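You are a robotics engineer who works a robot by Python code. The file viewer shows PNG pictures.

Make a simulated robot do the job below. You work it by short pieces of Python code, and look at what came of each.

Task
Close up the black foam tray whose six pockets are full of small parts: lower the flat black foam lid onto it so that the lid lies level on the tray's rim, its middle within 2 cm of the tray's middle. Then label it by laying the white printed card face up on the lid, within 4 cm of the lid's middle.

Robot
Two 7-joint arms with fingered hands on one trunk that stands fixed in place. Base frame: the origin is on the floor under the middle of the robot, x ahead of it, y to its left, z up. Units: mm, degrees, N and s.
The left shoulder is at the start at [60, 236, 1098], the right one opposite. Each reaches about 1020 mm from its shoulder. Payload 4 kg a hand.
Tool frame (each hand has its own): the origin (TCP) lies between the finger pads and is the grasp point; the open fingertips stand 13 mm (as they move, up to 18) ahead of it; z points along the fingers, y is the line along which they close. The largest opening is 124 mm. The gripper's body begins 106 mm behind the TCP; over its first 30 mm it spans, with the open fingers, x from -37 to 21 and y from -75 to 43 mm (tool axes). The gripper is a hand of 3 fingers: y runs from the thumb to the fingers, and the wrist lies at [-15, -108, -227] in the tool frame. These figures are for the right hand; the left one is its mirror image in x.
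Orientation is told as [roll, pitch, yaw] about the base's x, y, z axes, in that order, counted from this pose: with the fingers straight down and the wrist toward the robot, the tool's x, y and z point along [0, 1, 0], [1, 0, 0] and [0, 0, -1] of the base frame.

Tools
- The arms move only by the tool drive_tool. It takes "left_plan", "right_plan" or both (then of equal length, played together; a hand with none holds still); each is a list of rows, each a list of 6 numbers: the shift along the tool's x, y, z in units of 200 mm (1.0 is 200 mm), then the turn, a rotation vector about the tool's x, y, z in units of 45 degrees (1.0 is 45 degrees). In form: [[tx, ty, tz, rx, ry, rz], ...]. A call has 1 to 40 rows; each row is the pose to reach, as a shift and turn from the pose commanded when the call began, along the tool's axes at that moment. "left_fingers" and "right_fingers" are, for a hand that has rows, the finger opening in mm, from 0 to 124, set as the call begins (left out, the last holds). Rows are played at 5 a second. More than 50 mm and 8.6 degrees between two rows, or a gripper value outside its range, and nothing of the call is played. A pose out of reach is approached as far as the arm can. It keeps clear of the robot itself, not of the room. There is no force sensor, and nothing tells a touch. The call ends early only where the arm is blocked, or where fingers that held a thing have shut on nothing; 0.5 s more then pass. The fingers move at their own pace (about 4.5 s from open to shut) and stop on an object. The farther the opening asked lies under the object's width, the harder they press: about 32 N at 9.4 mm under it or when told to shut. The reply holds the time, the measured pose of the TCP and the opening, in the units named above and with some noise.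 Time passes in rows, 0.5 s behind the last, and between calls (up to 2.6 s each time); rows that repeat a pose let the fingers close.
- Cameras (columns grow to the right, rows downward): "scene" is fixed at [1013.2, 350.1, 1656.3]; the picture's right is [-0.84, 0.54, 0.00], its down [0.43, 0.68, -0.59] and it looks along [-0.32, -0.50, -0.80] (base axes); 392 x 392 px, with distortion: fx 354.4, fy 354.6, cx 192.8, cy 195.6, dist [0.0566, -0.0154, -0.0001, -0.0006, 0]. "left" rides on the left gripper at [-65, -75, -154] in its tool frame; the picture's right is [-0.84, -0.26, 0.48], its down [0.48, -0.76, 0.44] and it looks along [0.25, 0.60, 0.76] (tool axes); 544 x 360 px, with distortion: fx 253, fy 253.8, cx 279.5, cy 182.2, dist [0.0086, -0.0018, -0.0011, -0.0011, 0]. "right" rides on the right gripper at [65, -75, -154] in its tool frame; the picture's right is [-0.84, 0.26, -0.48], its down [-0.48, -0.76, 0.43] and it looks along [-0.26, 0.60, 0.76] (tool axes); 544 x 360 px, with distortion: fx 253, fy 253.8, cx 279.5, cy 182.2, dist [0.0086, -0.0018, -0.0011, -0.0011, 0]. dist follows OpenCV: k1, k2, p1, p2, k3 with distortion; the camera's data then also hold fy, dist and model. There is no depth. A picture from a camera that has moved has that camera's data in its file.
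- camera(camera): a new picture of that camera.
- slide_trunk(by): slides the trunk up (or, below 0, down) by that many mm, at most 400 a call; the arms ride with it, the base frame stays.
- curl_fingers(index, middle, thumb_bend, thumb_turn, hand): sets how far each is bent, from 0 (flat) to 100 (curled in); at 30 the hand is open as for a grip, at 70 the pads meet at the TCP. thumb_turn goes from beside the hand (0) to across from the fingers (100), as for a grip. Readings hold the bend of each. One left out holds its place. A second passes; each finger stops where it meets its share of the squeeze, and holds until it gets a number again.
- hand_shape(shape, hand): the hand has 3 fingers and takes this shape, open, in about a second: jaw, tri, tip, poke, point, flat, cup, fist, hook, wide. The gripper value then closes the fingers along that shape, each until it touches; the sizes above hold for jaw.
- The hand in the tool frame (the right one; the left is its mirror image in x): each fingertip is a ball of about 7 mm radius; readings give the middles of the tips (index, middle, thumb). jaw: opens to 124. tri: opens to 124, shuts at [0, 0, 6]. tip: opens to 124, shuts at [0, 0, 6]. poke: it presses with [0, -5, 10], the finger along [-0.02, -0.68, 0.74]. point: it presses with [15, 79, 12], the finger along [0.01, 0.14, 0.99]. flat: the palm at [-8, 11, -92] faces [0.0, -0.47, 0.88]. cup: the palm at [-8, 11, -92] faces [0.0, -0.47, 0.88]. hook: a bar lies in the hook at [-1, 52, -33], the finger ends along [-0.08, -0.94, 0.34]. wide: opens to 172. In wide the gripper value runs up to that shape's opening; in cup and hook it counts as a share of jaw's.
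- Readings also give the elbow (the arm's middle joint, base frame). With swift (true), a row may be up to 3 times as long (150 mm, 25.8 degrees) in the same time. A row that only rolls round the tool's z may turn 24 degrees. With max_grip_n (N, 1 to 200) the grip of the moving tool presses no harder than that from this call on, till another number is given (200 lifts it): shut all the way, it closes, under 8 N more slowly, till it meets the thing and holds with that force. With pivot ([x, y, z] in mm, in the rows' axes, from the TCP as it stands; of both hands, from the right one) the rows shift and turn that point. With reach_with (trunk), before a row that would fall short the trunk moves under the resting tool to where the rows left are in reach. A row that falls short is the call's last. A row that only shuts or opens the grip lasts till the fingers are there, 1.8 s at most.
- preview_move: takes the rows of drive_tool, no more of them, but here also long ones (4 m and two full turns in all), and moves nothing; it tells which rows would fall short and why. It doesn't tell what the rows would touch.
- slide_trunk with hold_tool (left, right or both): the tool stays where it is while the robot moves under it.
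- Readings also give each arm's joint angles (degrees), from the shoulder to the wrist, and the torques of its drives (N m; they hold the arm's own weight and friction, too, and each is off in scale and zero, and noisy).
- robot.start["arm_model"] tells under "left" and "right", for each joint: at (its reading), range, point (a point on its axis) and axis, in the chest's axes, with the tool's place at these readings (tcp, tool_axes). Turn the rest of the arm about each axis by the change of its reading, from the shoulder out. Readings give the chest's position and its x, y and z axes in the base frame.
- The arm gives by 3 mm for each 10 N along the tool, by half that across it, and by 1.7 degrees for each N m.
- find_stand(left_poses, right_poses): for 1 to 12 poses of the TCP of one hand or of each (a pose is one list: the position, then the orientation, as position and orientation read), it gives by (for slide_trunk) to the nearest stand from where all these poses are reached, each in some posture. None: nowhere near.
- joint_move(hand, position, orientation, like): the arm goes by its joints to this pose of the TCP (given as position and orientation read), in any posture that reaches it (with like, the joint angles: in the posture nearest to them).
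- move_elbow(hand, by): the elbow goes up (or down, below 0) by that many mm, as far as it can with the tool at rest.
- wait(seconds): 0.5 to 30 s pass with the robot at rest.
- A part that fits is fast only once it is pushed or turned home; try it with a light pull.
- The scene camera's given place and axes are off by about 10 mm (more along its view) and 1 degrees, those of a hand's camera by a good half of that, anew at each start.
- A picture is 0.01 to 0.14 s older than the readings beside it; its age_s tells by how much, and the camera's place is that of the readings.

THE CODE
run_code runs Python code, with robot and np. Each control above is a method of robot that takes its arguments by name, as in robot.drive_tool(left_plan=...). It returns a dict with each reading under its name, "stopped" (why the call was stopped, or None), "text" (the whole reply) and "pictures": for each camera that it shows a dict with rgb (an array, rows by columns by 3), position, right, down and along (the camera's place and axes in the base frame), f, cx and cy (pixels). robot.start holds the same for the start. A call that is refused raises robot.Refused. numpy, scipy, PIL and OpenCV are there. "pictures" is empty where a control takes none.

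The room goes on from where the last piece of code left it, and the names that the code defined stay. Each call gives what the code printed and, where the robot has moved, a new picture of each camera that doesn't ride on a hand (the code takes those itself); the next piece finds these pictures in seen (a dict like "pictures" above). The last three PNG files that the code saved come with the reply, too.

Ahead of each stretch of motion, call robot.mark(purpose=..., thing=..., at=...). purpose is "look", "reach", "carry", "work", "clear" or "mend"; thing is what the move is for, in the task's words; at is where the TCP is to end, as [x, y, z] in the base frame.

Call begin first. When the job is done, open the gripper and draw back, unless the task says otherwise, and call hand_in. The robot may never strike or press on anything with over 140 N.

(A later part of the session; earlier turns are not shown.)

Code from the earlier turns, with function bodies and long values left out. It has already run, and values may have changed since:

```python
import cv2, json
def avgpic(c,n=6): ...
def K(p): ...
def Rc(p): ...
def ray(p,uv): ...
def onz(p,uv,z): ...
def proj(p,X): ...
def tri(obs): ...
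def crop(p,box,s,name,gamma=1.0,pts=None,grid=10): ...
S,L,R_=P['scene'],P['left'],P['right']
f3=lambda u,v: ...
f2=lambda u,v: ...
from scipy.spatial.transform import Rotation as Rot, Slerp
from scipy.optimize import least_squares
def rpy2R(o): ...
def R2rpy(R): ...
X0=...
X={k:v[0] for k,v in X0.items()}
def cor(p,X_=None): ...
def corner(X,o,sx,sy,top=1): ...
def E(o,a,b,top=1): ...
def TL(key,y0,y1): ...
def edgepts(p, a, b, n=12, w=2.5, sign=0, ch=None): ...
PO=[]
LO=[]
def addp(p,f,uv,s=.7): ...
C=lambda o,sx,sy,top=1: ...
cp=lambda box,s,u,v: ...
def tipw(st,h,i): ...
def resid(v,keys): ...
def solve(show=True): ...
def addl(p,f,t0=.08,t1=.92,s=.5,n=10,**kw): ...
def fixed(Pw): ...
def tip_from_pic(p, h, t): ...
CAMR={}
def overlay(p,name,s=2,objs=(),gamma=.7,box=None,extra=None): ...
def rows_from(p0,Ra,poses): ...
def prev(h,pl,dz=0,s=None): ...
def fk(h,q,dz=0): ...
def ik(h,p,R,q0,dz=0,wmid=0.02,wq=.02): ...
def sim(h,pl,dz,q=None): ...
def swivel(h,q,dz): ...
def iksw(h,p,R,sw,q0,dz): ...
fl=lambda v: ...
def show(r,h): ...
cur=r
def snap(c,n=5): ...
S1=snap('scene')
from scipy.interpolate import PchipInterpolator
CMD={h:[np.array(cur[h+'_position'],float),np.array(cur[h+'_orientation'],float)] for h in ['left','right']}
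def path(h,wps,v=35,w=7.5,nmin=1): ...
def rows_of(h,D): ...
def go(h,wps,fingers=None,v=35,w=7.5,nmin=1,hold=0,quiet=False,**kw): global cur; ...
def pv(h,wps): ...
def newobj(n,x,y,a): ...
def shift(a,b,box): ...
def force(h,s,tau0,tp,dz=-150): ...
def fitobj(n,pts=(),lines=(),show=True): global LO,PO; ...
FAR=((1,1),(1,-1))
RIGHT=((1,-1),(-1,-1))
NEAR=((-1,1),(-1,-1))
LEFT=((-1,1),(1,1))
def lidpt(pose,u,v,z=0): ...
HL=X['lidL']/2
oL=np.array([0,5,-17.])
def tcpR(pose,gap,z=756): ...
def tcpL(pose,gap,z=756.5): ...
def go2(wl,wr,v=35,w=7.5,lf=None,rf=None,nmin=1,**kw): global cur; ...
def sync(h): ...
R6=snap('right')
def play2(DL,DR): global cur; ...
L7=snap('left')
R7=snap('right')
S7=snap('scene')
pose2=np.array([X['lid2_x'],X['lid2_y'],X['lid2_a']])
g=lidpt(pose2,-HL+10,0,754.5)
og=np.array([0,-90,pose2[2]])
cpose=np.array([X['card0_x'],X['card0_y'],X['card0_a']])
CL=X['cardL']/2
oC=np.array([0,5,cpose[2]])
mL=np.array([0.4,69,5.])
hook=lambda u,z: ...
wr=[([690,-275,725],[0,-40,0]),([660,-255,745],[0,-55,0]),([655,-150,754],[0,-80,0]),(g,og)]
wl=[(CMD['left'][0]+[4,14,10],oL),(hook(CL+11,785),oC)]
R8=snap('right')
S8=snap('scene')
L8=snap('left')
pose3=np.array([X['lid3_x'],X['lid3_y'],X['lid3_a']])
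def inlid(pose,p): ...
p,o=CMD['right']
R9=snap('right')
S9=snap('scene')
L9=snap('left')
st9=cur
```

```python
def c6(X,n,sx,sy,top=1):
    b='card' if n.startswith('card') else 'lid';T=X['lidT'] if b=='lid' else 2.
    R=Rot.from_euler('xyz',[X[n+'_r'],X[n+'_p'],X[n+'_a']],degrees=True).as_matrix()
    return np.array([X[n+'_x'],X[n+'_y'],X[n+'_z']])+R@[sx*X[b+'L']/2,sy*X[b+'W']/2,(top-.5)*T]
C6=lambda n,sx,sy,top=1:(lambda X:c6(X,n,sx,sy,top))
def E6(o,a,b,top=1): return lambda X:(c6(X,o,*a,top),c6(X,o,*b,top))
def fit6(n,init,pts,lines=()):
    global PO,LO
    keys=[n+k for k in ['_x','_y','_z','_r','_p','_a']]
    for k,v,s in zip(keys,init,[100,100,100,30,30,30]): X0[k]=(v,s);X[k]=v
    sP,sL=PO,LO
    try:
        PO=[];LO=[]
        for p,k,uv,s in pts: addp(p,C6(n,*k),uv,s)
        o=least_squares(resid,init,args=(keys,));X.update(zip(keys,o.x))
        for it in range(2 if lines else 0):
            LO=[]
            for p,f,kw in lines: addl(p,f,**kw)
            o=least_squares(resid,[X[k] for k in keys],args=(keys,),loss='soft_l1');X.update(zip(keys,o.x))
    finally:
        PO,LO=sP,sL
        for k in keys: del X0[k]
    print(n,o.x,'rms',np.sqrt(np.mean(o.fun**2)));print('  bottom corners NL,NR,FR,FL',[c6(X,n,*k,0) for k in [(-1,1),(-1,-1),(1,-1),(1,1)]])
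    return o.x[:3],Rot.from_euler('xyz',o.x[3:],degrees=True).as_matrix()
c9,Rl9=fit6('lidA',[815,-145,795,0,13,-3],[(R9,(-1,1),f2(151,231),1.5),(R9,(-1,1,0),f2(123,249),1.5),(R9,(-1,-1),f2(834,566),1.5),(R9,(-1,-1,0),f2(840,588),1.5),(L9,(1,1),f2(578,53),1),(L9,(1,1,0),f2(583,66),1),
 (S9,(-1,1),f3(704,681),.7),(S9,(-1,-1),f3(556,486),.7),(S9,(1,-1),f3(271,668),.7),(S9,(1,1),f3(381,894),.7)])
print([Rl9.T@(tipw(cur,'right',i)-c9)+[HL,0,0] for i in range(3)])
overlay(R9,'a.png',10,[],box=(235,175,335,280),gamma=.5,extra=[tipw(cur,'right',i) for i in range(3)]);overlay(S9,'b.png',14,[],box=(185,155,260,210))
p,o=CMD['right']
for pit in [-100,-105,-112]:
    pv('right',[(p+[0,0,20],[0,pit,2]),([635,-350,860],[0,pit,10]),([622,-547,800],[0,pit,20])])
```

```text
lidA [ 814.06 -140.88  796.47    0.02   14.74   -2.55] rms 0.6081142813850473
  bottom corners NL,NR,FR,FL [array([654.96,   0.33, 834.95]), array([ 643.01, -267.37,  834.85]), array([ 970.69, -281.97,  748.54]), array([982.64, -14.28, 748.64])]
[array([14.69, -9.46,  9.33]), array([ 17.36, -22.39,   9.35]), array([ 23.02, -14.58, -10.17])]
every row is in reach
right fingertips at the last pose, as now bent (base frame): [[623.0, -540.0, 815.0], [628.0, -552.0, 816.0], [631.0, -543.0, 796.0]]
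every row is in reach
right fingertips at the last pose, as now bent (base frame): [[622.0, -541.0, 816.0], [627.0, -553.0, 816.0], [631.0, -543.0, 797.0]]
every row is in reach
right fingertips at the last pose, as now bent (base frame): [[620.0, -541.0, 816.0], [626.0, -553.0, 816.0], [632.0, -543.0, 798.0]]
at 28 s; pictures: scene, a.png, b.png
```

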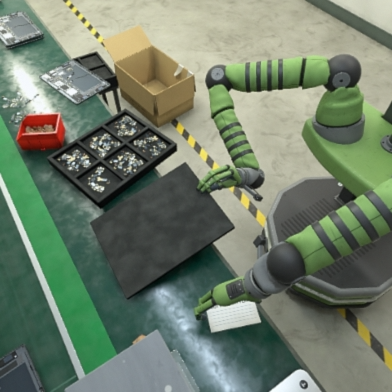

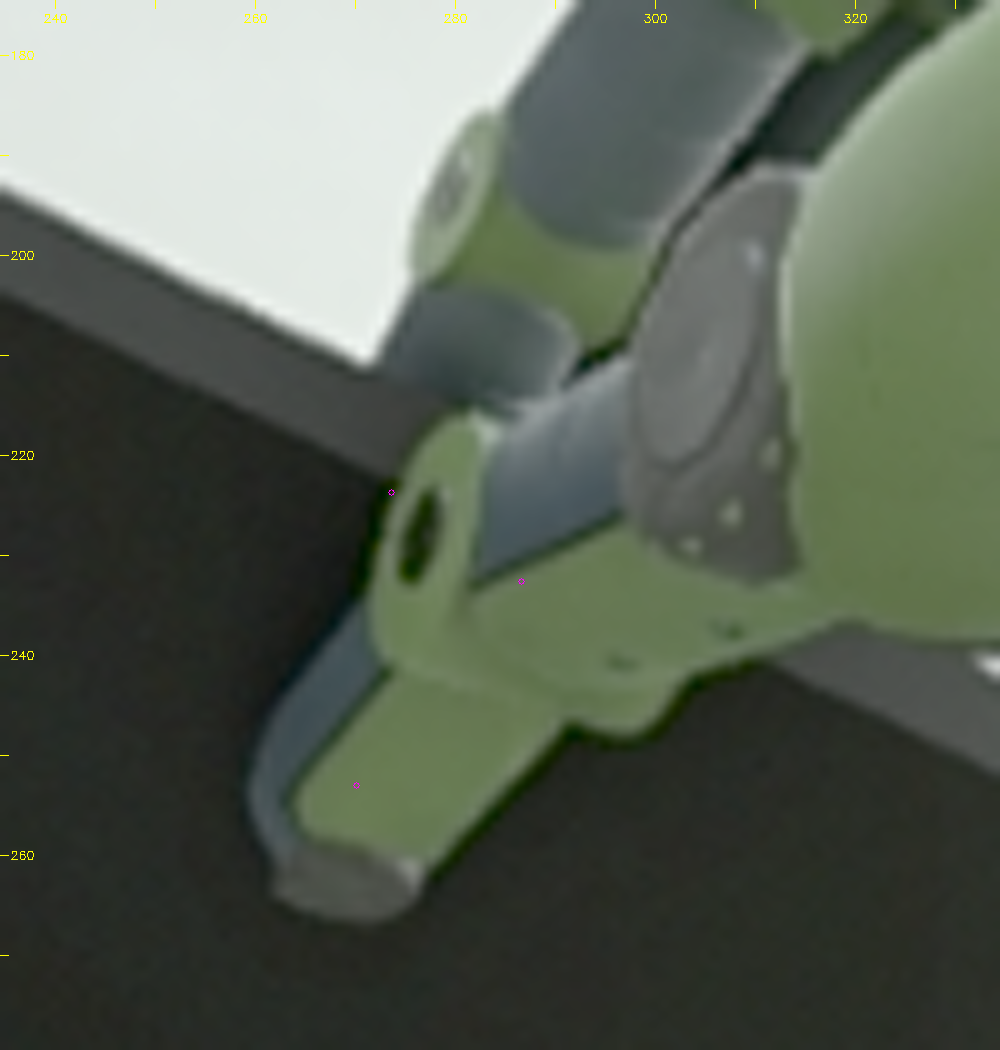

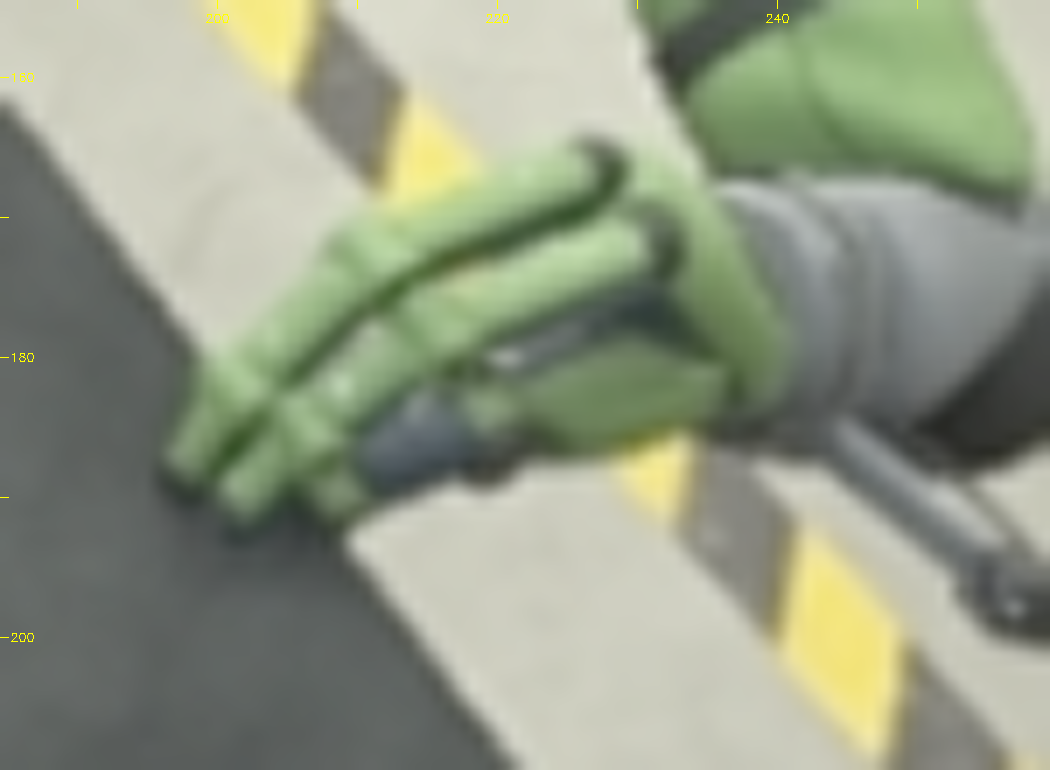

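```python
p,o=CMD['right']
robot.mark(purpose='carry',thing='black foam lid',at=[620,-545,789])
go('right',[(p+[-4,-8,12],[0,-104,3.5])],v=15,w=3)
R10=snap('right');S10=snap('scene');L10=snap('left');st10=cur
Rt9=rpy2R(st9['right_orientation']);Rt=rpy2R(cur['right_orientation'])
pred=[np.array(cur['right_position'])+Rt@Rt9.T@(c6(X,'lidA',*k)-st9['right_position']) for k in [(-1,1),(-1,-1),(1,-1),(1,1)]]
overlay(R10,'a.png',2,[],extra=pred);overlay(S10,'b.png',3,[],extra=pred);overlay(L10,'c.png',2,[],extra=pred)
```

```text
rows 6 cmd [array([ 656.01, -158.38,  841.5 ]), array([   0. , -104. ,    3.5])]
t 29.6 stopped None chest [2.8, -0.3, 948.2]
   right position [656.7, -157.1, 842.9]
   right orientation [-179.3, -76.1, -177.3]
   right opening 8.2
   right bend [66.0, 66.0, 72.0, 100.0]
   right fingertips [[6.3, 13.5, 5.2], [-8.3, 11.4, 6.4], [0.7, -8.5, 8.0]]
   right joint angles [48.3, 86.2, 43.8, 114.5, -78.2, -97.9, -62.0]
   right joint torques [-6.4, -15.22, 9.84, 3.12, -0.98, -0.42, 0.03]
   right elbow [344.3, -497.3, 849.2]
at 30 s; pictures: scene, a.png, b.png, c.png
```

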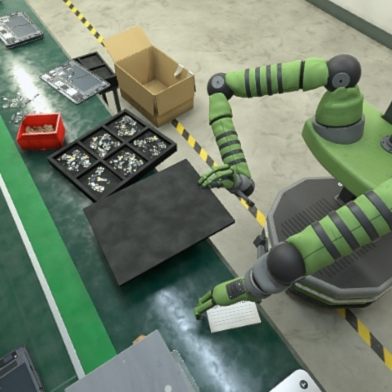

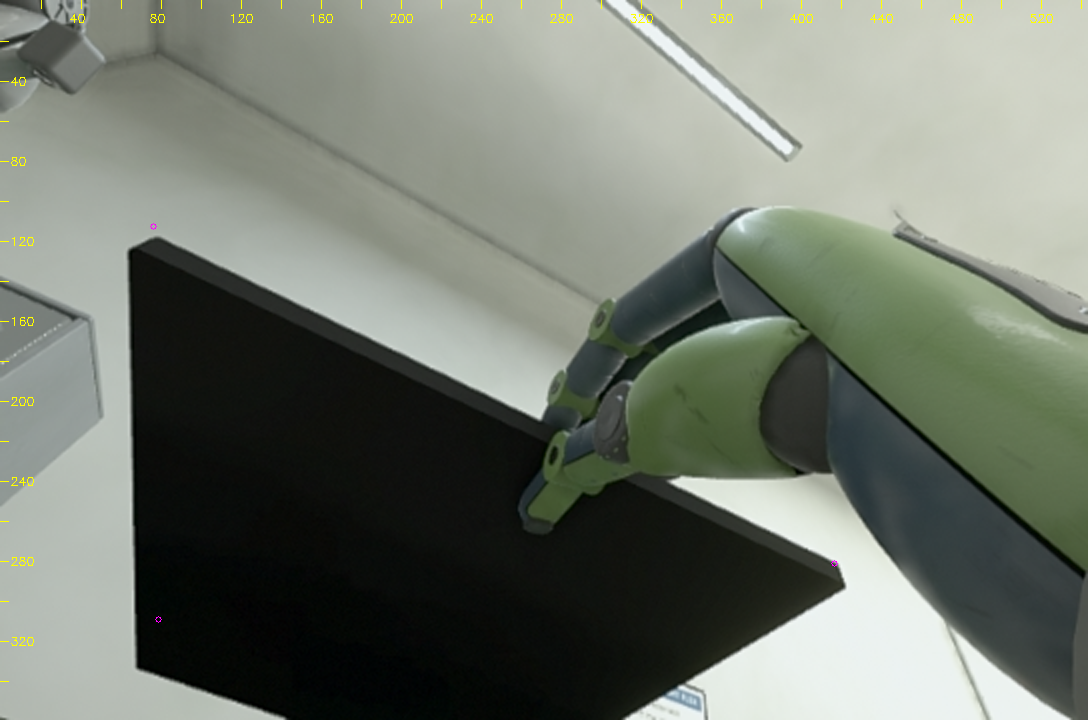

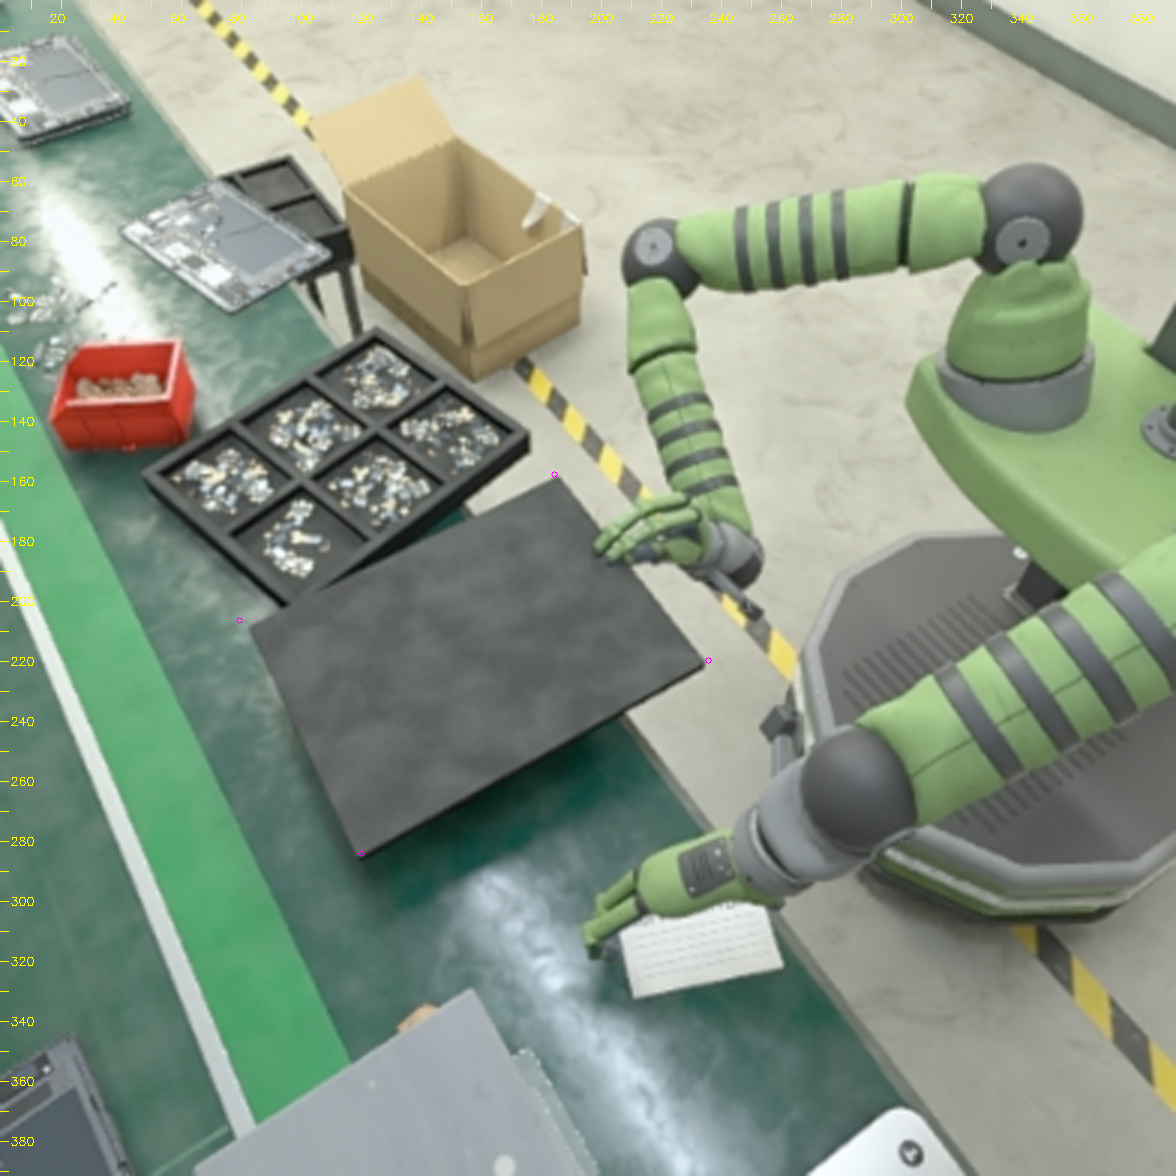

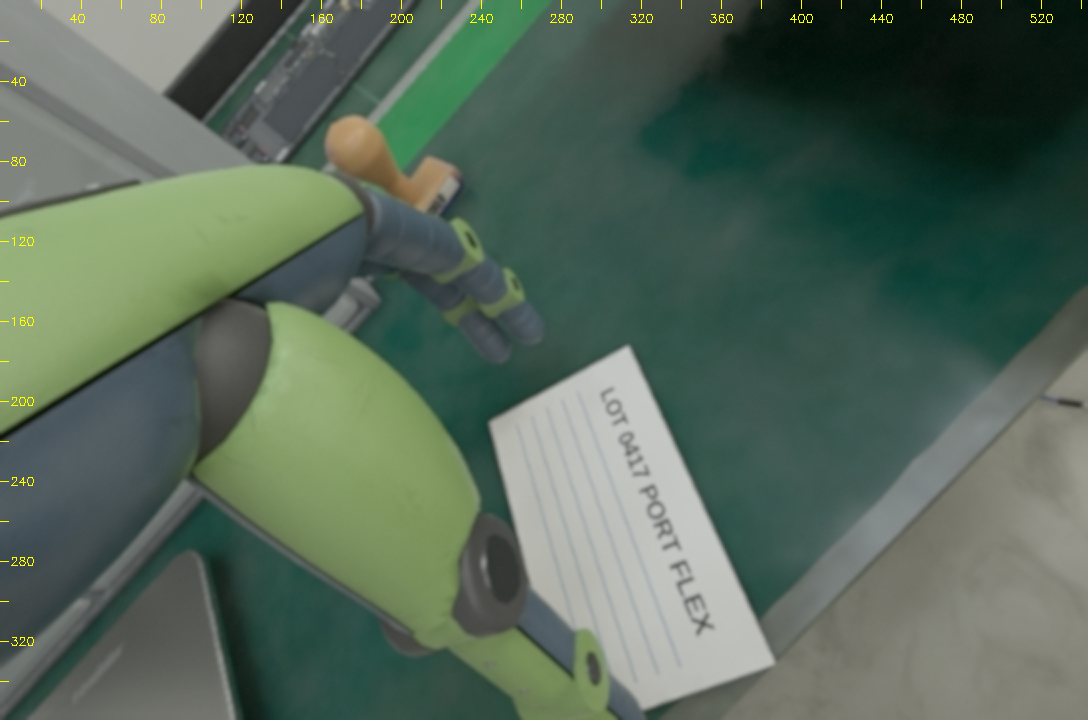

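```python
cB,RlB=fit6('lidB',[815,-145,830,0,5,-3],[(R10,(-1,1),f2(157,235),1.5),(R10,(-1,1,0),f2(128,252),1.5),(R10,(-1,-1),f2(838,563),1.5),(R10,(-1,-1,0),f2(846,587),1.5),(R10,(1,1,0),f2(136,668),1.),
 (S10,(-1,1),f3(707,662),.7),(S10,(-1,-1),f3(556,477),.7),(S10,(1,-1),f3(249,627),.7),(S10,(1,1),f3(360,855),.7)])
print([RlB.T@(tipw(cur,'right',i)-cB)+[HL,0,0] for i in range(3)])
# refine the tray from its outline
addl(S1,E('tray',*RIGHT),t0=.3,t1=.95,w=1.5,s=.7);addl(S1,E('tray',*NEAR),w=1.5,s=.7);addl(S1,E('tray',*LEFT,0),w=1.5,s=.7)
addl(R_,E('tray',*FAR),t1=.7,w=2,s=.7);addl(R_,E('tray',*NEAR,0),t0=.25,t1=.55,w=2,s=.7,n=5);addl(R_,E('tray',*NEAR),t0=.05,t1=.55,w=2,s=.7)
addp(R6,C('tray',1,1),cp((210,110),6,775,305),1.);addp(R6,C('tray',1,1,0),cp((210,110),6,700,411),1.)
keep={k:X0.pop(k) for k in list(X0) if k[:4] in('lid1','lid2','lid3')}
solve()
overlay(S1,'a.png',7,['tray'],box=(15,95,185,220),gamma=.6);overlay(R_,'b.png',4,['tray'],box=(170,60,380,280),gamma=.6)
```

```text
lidB [ 813.22 -148.97  834.8     1.69    4.49   -2.44] rms 0.6865124400271942
  bottom corners NL,NR,FR,FL [array([649.94,  -7.83, 847.16]), array([ 637.92, -275.4 ,  839.28]), array([ 975.74, -289.79,  812.7 ]), array([987.76, -22.22, 820.59])]
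[array([13.42, -7.99, 10.47]), array([ 16.69, -22.38,   9.44]), array([ 23.55, -13.39,  -9.32])]
zt=749.36±0.60; ex=699.71±0.89; es=-0.00±0.00; mx=712.24±0.89; lid0_x=904.84±1.11; lid0_y=-111.06±0.73; lid0_a=-17.19±0.15; lidL=339.09±1.27; lidW=267.85±0.95; lidT=9.93±0.29; tray_x=792.87±0.97; tray_y=-485.74±1.49; tray_a=14.67±0.18; trayL=335.29±1.04; trayW=263.57±1.89; trayH=31.96±0.78; card0_x=773.27±1.16; card0_y=160.40±0.88; card0_a=-20.98±0.31; cardL=129.21±0.72; cardW=77.91±0.65; gx=1050.00±100.00; wx=1130.00±100.00; scene_d0=-3.67±3.78; scene_w0=-0.08±0.19; scene_d1=7.45±3.49; scene_w1=0.23±0.21; scene_d2=-9.03±2.99; scene_w2=-0.07±0.15; left_d0=4.21±1.15; left_w0=-0.38±0.21; left_d1=0.13±1.01; left_w1=0.33±0.23; left_d2=6.99±1.62; left_w2=-0.26±0.13; right_d0=-0.34±0.94; right_w0=0.04±0.13; right_d1=0.22±0.65; right_w1=0.07±0.19; right_d2=-4.29±1.10; right_w2=-0.31±0.09
rms 0.6066299594843602
at 30 s; pictures: a.png, b.png
```

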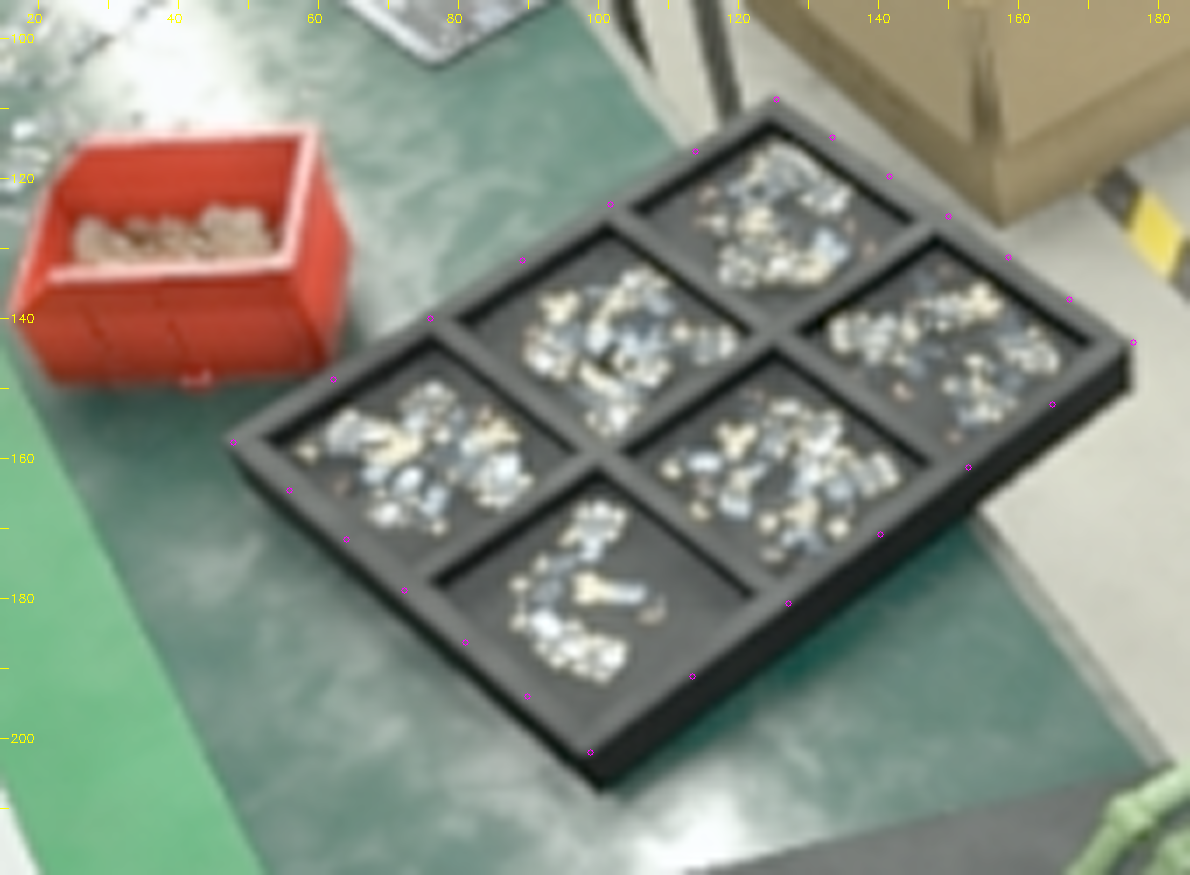

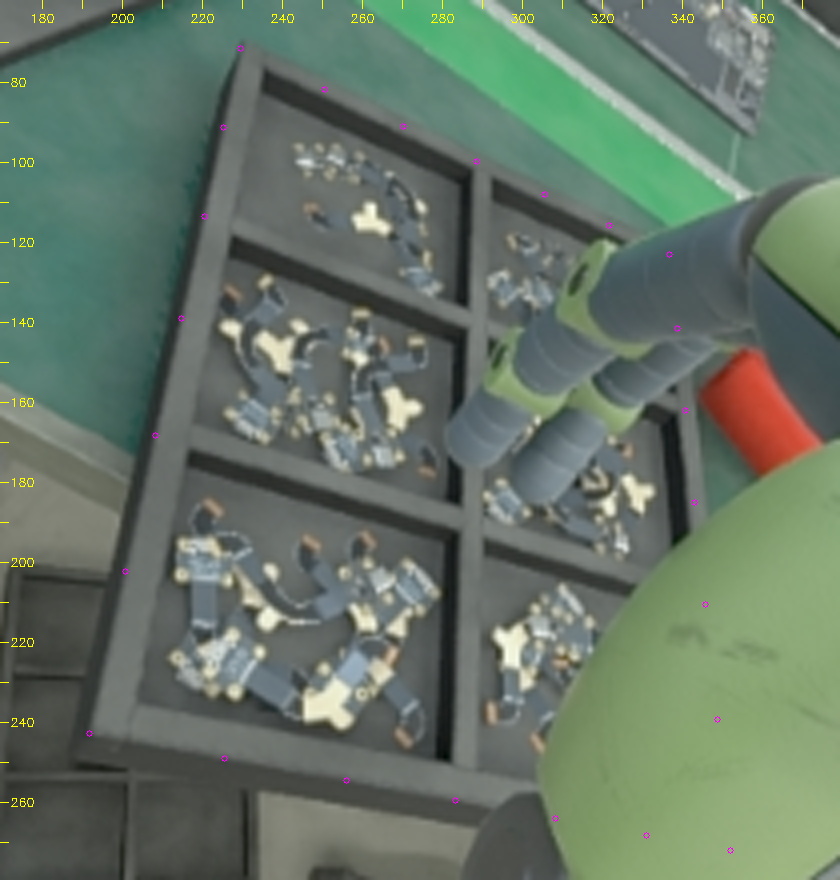

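```python
import warnings;warnings.filterwarnings('ignore')
def asR(o): 
    o=np.array(o,float);return o if o.ndim==2 else rpy2R(o)
def path(h,wps,v=35,w=7.5,nmin=1):
    Ra=rpy2R(CMD[h][1])
    Q=np.array([np.r_[CMD[h][0],0,0,0]]+[np.r_[p,np.degrees(Rot.from_matrix(asR(o)@Ra.T).as_rotvec())] for p,o in wps],float)
    def cost(a,b): return max(np.linalg.norm(a[:3]-b[:3])/v,np.linalg.norm(a[3:]-b[3:])/w,1e-6)
    s=np.r_[0,np.cumsum([cost(Q[i],Q[i+1]) for i in range(len(Q)-1)])]
    f=PchipInterpolator(s,Q);ss=np.linspace(0,s[-1],300);D=f(ss)
    c=np.r_[0,np.cumsum([cost(D[i],D[i+1]) for i in range(len(D)-1)])]
    n=nmin
    while True:
        wt=np.array([min(1,(i+1)/2.5,(n-i)/3.) for i in range(n)])
        if wt.sum()>=c[-1]: break
        n+=1
    D=f(np.interp(np.cumsum(wt)/wt.sum()*c[-1],c,ss))
    return np.array([np.r_[d[:3],R2rpy(Rot.from_rotvec(np.radians(d[3:])).as_matrix()@Ra)] for d in D])
def pv(h,wps): print(robot.preview_move(**{h+'_plan':rows_of(h,[np.r_[p,R2rpy(asR(o))] for p,o in wps])})['text'])
def toolpose(p,h):
    U,_,Vt=np.linalg.svd(Rc(p)@CAMR[h].T);R=U@Vt
    return p['position']-R@np.array([65 if h=='right' else -65,-75,-154.]),R
tp,tR=toolpose(R10,'right');print(tp,R2rpy(tR),CMD['right'])
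tpose=np.array([X['tray_x'],X['tray_y'],X['tray_a']]);ZR=X['zt']+X['trayH'];HL=X['lidL']/2
def tool_for(c,Rl,tp,tR,ref,target,Rt_):
    # pose of the tool that puts the lid point ref at target, the lid turned as Rt_
    dR=Rt_@Rl.T;pw=c+Rl@ref;return target+dR@(tp-pw),dR@tR
ref=np.array([-HL,0,-5.]);OFF=41
Rl=lambda pit,yaw=tpose[2]:Rot.from_euler('xyz',[0,pit,yaw],degrees=True).as_matrix()
pc,Rcmd=CMD['right'][0],rpy2R(CMD['right'][1])
hov=tool_for(cB,RlB,pc,Rcmd,ref,lidpt(tpose,-HL-OFF,0,ZR+48),Rl(4.5))
mid=tool_for(cB,RlB,pc,Rcmd,ref,np.array([615,-345,858.]),Rl(4.0,6))
print(hov[0],R2rpy(hov[1]));pv('right',[mid,hov])
robot.mark(purpose='carry',thing='black foam lid',at=fl(hov[0]-[0,0,47]))
go('right',[mid,hov],v=30,w=4)
R11=snap('right');S11=snap('scene');st11=cur
tp2,tR2=toolpose(R11,'right')
pred=[tp2+tR2@tR.T@(c6(X,'lidB',*k)-tp) for k in [(-1,1),(-1,-1),(1,-1),(1,1)]]
overlay(R11,'a.png',2,['tray'],extra=pred,gamma=.55);overlay(S11,'b.png',6,['tray'],extra=pred,box=(15,70,225,220),gamma=.6)
```

```text
[ 657.59 -156.88  842.07] [-179.29  -76.37 -177.39] [array([ 656.01, -158.38,  841.5 ]), array([   0. , -104. ,    3.5])]
[ 605.67 -551.55  828.19] [-173.02  -76.08 -166.04]
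every row is in reach
right fingertips at the last pose, as now bent (base frame): [[605.0, -543.0, 843.0], [611.0, -557.0, 843.0], [615.0, -546.0, 824.0]]
rows 16 cmd [array([ 605.67, -551.55,  828.19]), array([-173.02,  -76.08, -166.04])]
t 33.9 stopped None chest [2.5, 0.3, 949.4]
   right position [604.8, -550.5, 828.5]
   right orientation [-172.8, -76.1, -166.5]
   right opening 7.6
   right bend [67.0, 66.0, 72.0, 100.0]
   right fingertips [[7.1, 12.0, 5.4], [-10.5, 11.7, 6.0], [-2.4, -7.5, 7.5]]
   right joint angles [75.9, 66.4, 36.4, 87.6, -92.6, -100.2, 9.2]
   right joint torques [-4.85, -21.89, 8.1, -0.75, 0.28, -0.8, -0.04]
   right elbow [171.7, -619.4, 946.2]
at 34 s; pictures: scene, a.png, b.png
```

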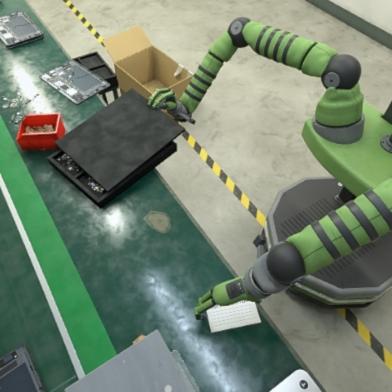

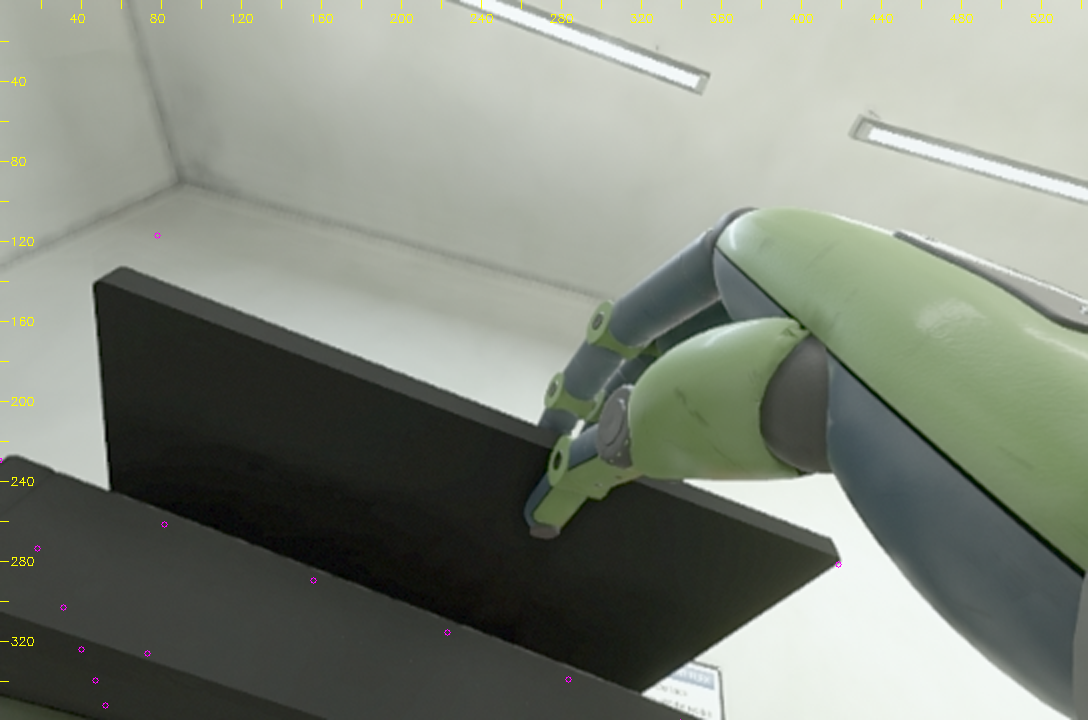

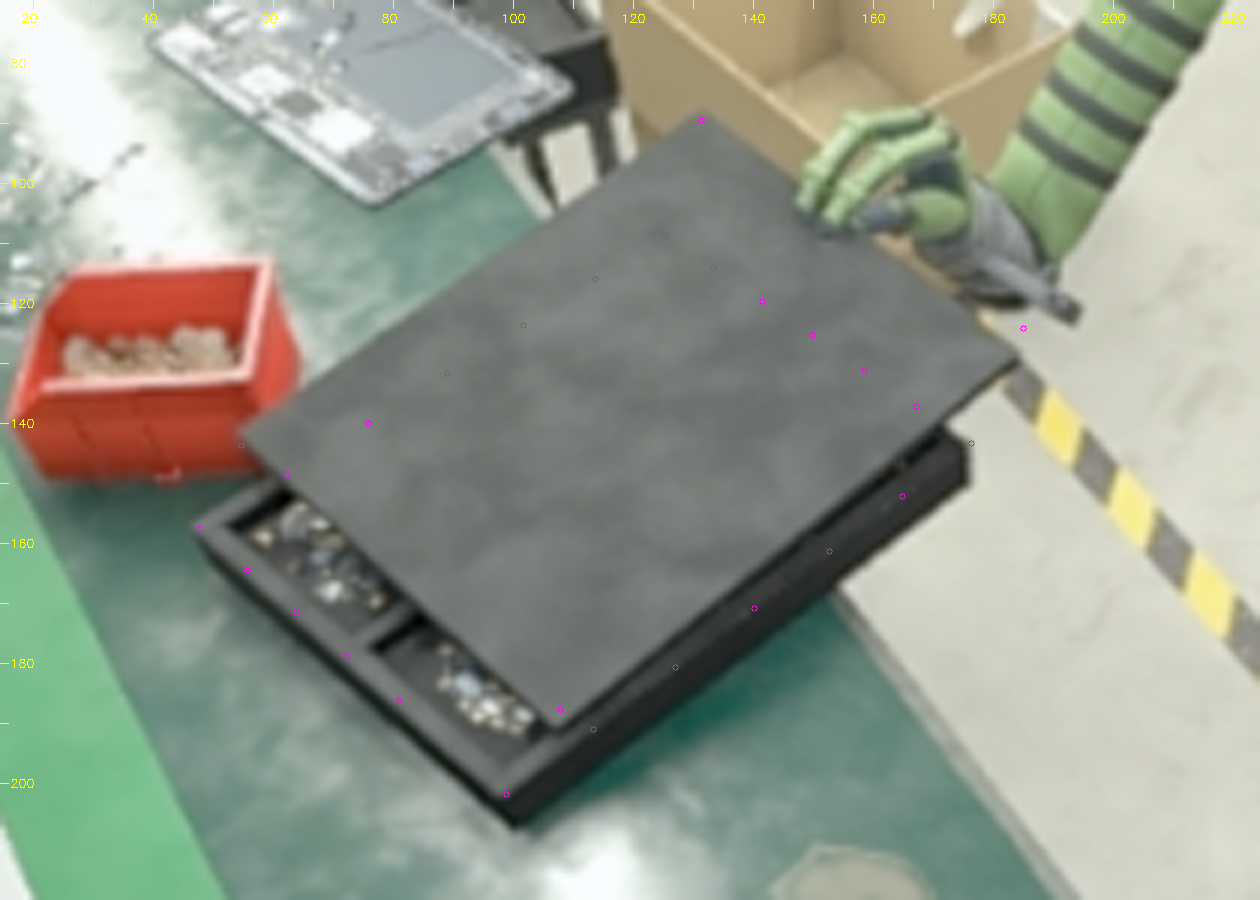

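```python
print('tray shift px',shift(S1,S11,(75,192,125,212)))
def addline_px(p,f,a,b,s=1.,n=8,w=3):
    pts=edgepts(p,a,b,n=n,w=w);xn=cv2.undistortPoints(pts[:,None],K(p),p['dist'])[:,0];LO.append((p,f,xn,s,pts));return pts
a=addline_px(R11,E('tray',*NEAR),f2(130,498),f2(620,684));b=addline_px(R11,E('tray',*NEAR,0),f2(20,618),f2(290,708))
solve()
cC,RlC=fit6('lidC',[760,-495,820,0,5,14],[(R11,(-1,1),f2(123,265),1.5),(R11,(-1,1,0),f2(93,285),1.5),(R11,(-1,-1),f2(831,539),1.5),(R11,(-1,-1,0),f2(841,561),1.5),
 (S11,(-1,1),cp((15,70),6,1020,357),.5),(S11,(-1,-1),cp((15,70),6,703,110),.5),(S11,(1,-1),cp((15,70),6,236,426),.5),(S11,(1,1),cp((15,70),6,556,730),.5)])
print([RlC.T@(tipw(cur,'right',i)-cC)+[HL,0,0] for i in range(3)])
tpose=np.array([X['tray_x'],X['tray_y'],X['tray_a']]);ZR=X['zt']+X['trayH'];print(tpose,ZR,inlid(tpose,cC),inlid(tpose,tipw(cur,'right',2))+[X['trayL']/2,0])
overlay(R11,'a.png',2,['tray'],extra=[c6(X,'lidC',*k) for k in [(-1,1),(-1,-1),(1,-1),(1,1)]],gamma=.55)
overlay(R11,'b.png',8,['tray'],box=(0,210,120,330),gamma=.55)
```

```text
tray shift px [0.09 0.11]
zt=748.91±0.55; ex=698.42±0.43; es=-0.00±0.00; mx=710.99±0.43; lid0_x=903.87±0.74; lid0_y=-111.20±0.68; lid0_a=-17.19±0.14; lidL=339.89±1.21; lidW=268.70±0.85; lidT=9.90±0.28; tray_x=790.94±0.68; tray_y=-486.05±1.38; tray_a=14.63±0.16; trayL=335.11±1.04; trayW=262.85±1.82; trayH=33.57±0.29; card0_x=772.20±0.75; card0_y=160.87±0.87; card0_a=-20.99±0.31; cardL=129.63±0.71; cardW=78.19±0.65; gx=1050.00±100.00; wx=1130.00±100.00; scene_d0=-4.86±3.79; scene_w0=0.00±0.19; scene_d1=8.19±3.47; scene_w1=0.35±0.20; scene_d2=-10.87±2.85; scene_w2=-0.11±0.13; left_d0=4.35±1.16; left_w0=-0.52±0.18; left_d1=-0.21±0.98; left_w1=0.32±0.23; left_d2=5.27±1.39; left_w2=-0.21±0.13; right_d0=-1.39±0.87; right_w0=-0.16±0.10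; right_d1=-0.10±0.63; right_w1=0.31±0.17; right_d2=-6.64±0.54; right_w2=-0.42±0.07
rms 0.6164149420501557
lidC [ 753.24 -501.08  817.12   -5.65    4.99   13.54] rms 0.7714100442218458
  bottom corners NL,NR,FR,FL [array([ 555.92, -411.59,  813.83]), array([ 620.78, -671.01,  840.17]), array([ 949.96, -591.72,  810.6 ]), array([ 885.11, -332.29,  784.26])]
[array([13.6 , -6.58,  9.97]), array([ 16.34, -23.94,   8.88]), array([ 23.01, -13.99,  -8.23])]
[ 790.94 -486.05   14.63] 782.4817207728956 [-40.27  -5.02] [-19.54 -16.97]
at 34 s; pictures: a.png, b.png
```

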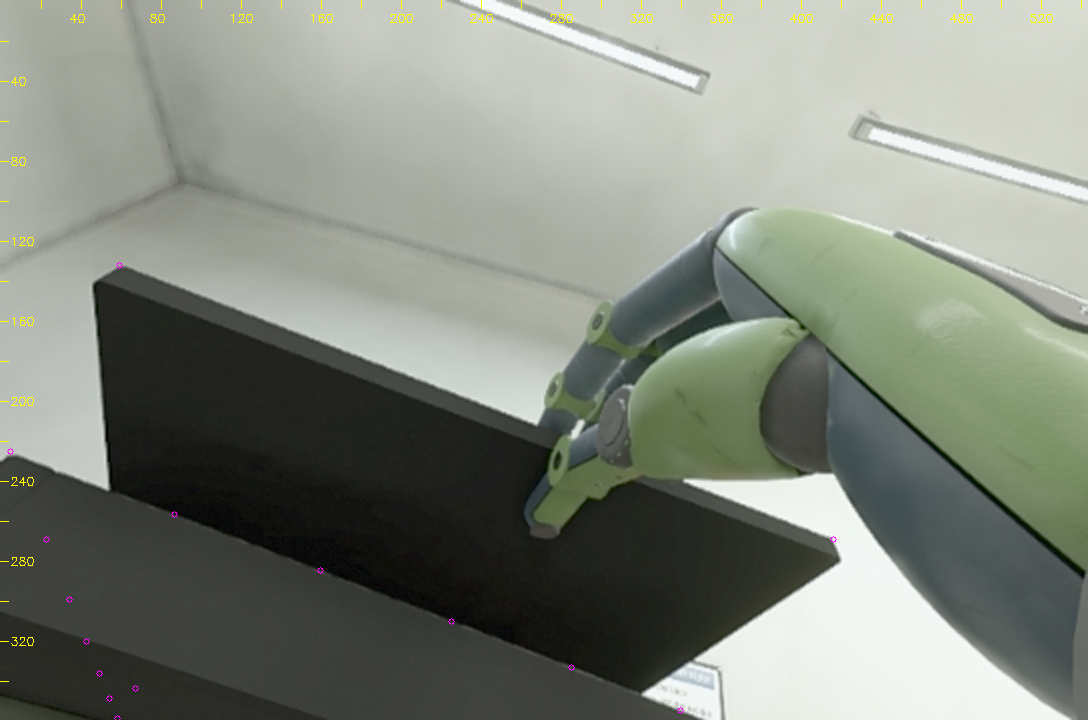

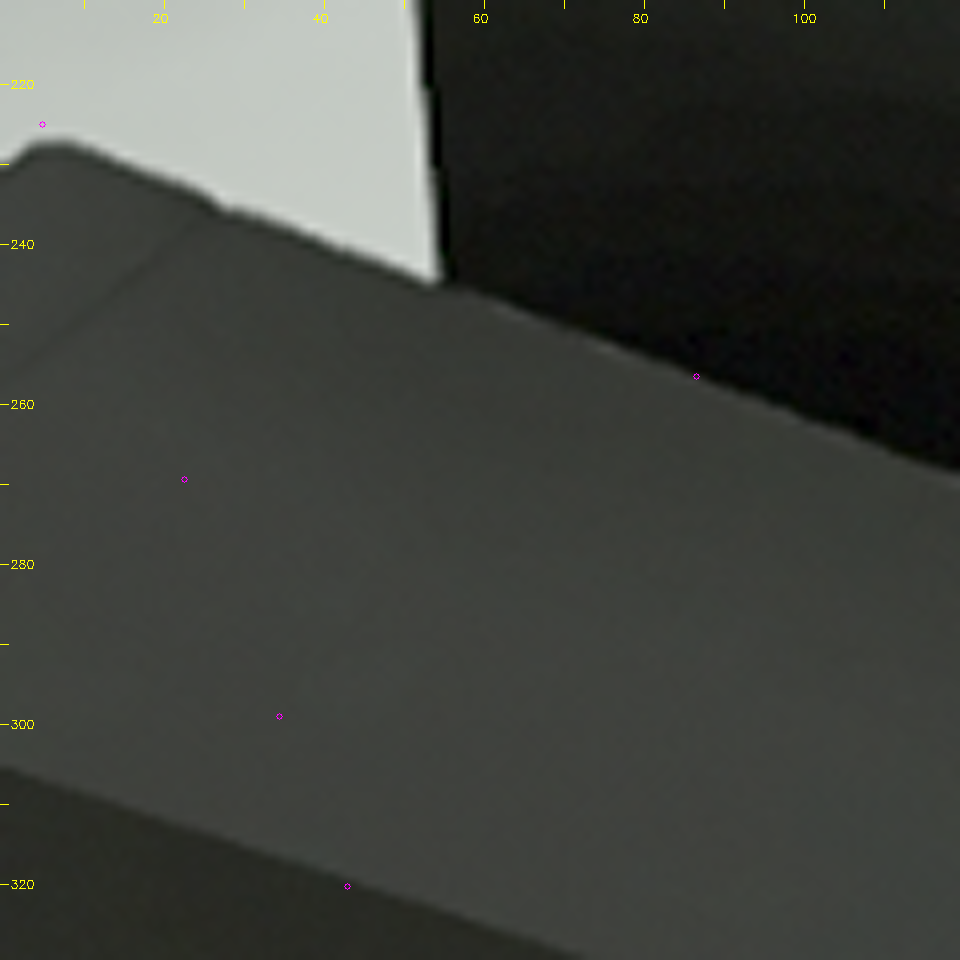

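```python
HL=X['lidL']/2;OFF=39
refp=np.array([-HL+19,-15,-5.]);pc,Rcmd=CMD['right'][0],rpy2R(CMD['right'][1])
RL=lambda r,p,a=tpose[2]:Rot.from_euler('xyz',[r,p,a],degrees=True).as_matrix()
w1=tool_for(cC,RlC,pc,Rcmd,refp,lidpt(tpose,-HL+19-OFF,-15,ZR+34),RL(-1.5,4))
w2=tool_for(cC,RlC,pc,Rcmd,refp,lidpt(tpose,-HL+19-OFF,-15,ZR+2),RL(-2.5,4.5))
print(w1[0],R2rpy(w1[1]),w2[0],R2rpy(w2[1]),w2[1]);pv('right',[w1,w2])
robot.mark(purpose='carry',thing='black foam lid',at=fl(w2[0]))
go('right',[w1,w2],v=8,w=2)
R12=snap('right');S12=snap('scene');st12=cur
newobj('lid4',*lidpt(tpose,-OFF,0)[:2],tpose[2])
ontray=lambda n:[corner(X,n,*k)+[0,0,X['trayH']] for k in [(-1,1),(-1,-1),(1,-1),(1,1)]]
overlay(R12,'a.png',2,['tray'],extra=ontray('lid4'),gamma=.55);overlay(S12,'b.png',6,['tray'],extra=ontray('lid4'),box=(15,70,225,220),gamma=.6)
```

```text
[ 606.25 -548.9   817.89] [ 171.33  -74.52 -150.12] [ 606.25 -548.88  785.91] [ 174.59  -75.25 -153.2 ] [[-0.37 -0.23  0.9 ]
 [ 0.93 -0.11  0.35]
 [ 0.02  0.97  0.25]]
every row is in reach
right fingertips at the last pose, as now bent (base frame): [[606.0, -541.0, 801.0], [613.0, -557.0, 801.0], [616.0, -546.0, 782.0]]
rows 9 cmd [array([ 606.25, -548.88,  785.91]), array([ 174.59,  -75.25, -153.2 ])]
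t 36.1 stopped None chest [2.4, 0.3, 949.4]
   right position [605.9, -547.7, 787.4]
   right orientation [173.4, -75.3, -152.3]
   right opening 8.4
   right bend [67.0, 66.0, 73.0, 100.0]
   right fingertips [[10.5, 12.0, 4.7], [-10.5, 11.7, 6.0], [-0.2, -9.2, 7.9]]
   right joint angles [74.7, 72.1, 34.9, 83.3, -92.9, -102.0, 11.4]
   right joint torques [-5.01, -21.11, 6.86, -0.65, -0.1, -0.57, -0.13]
   right elbow [188.0, -611.6, 908.7]
at 36 s; pictures: scene, a.png, b.png
```

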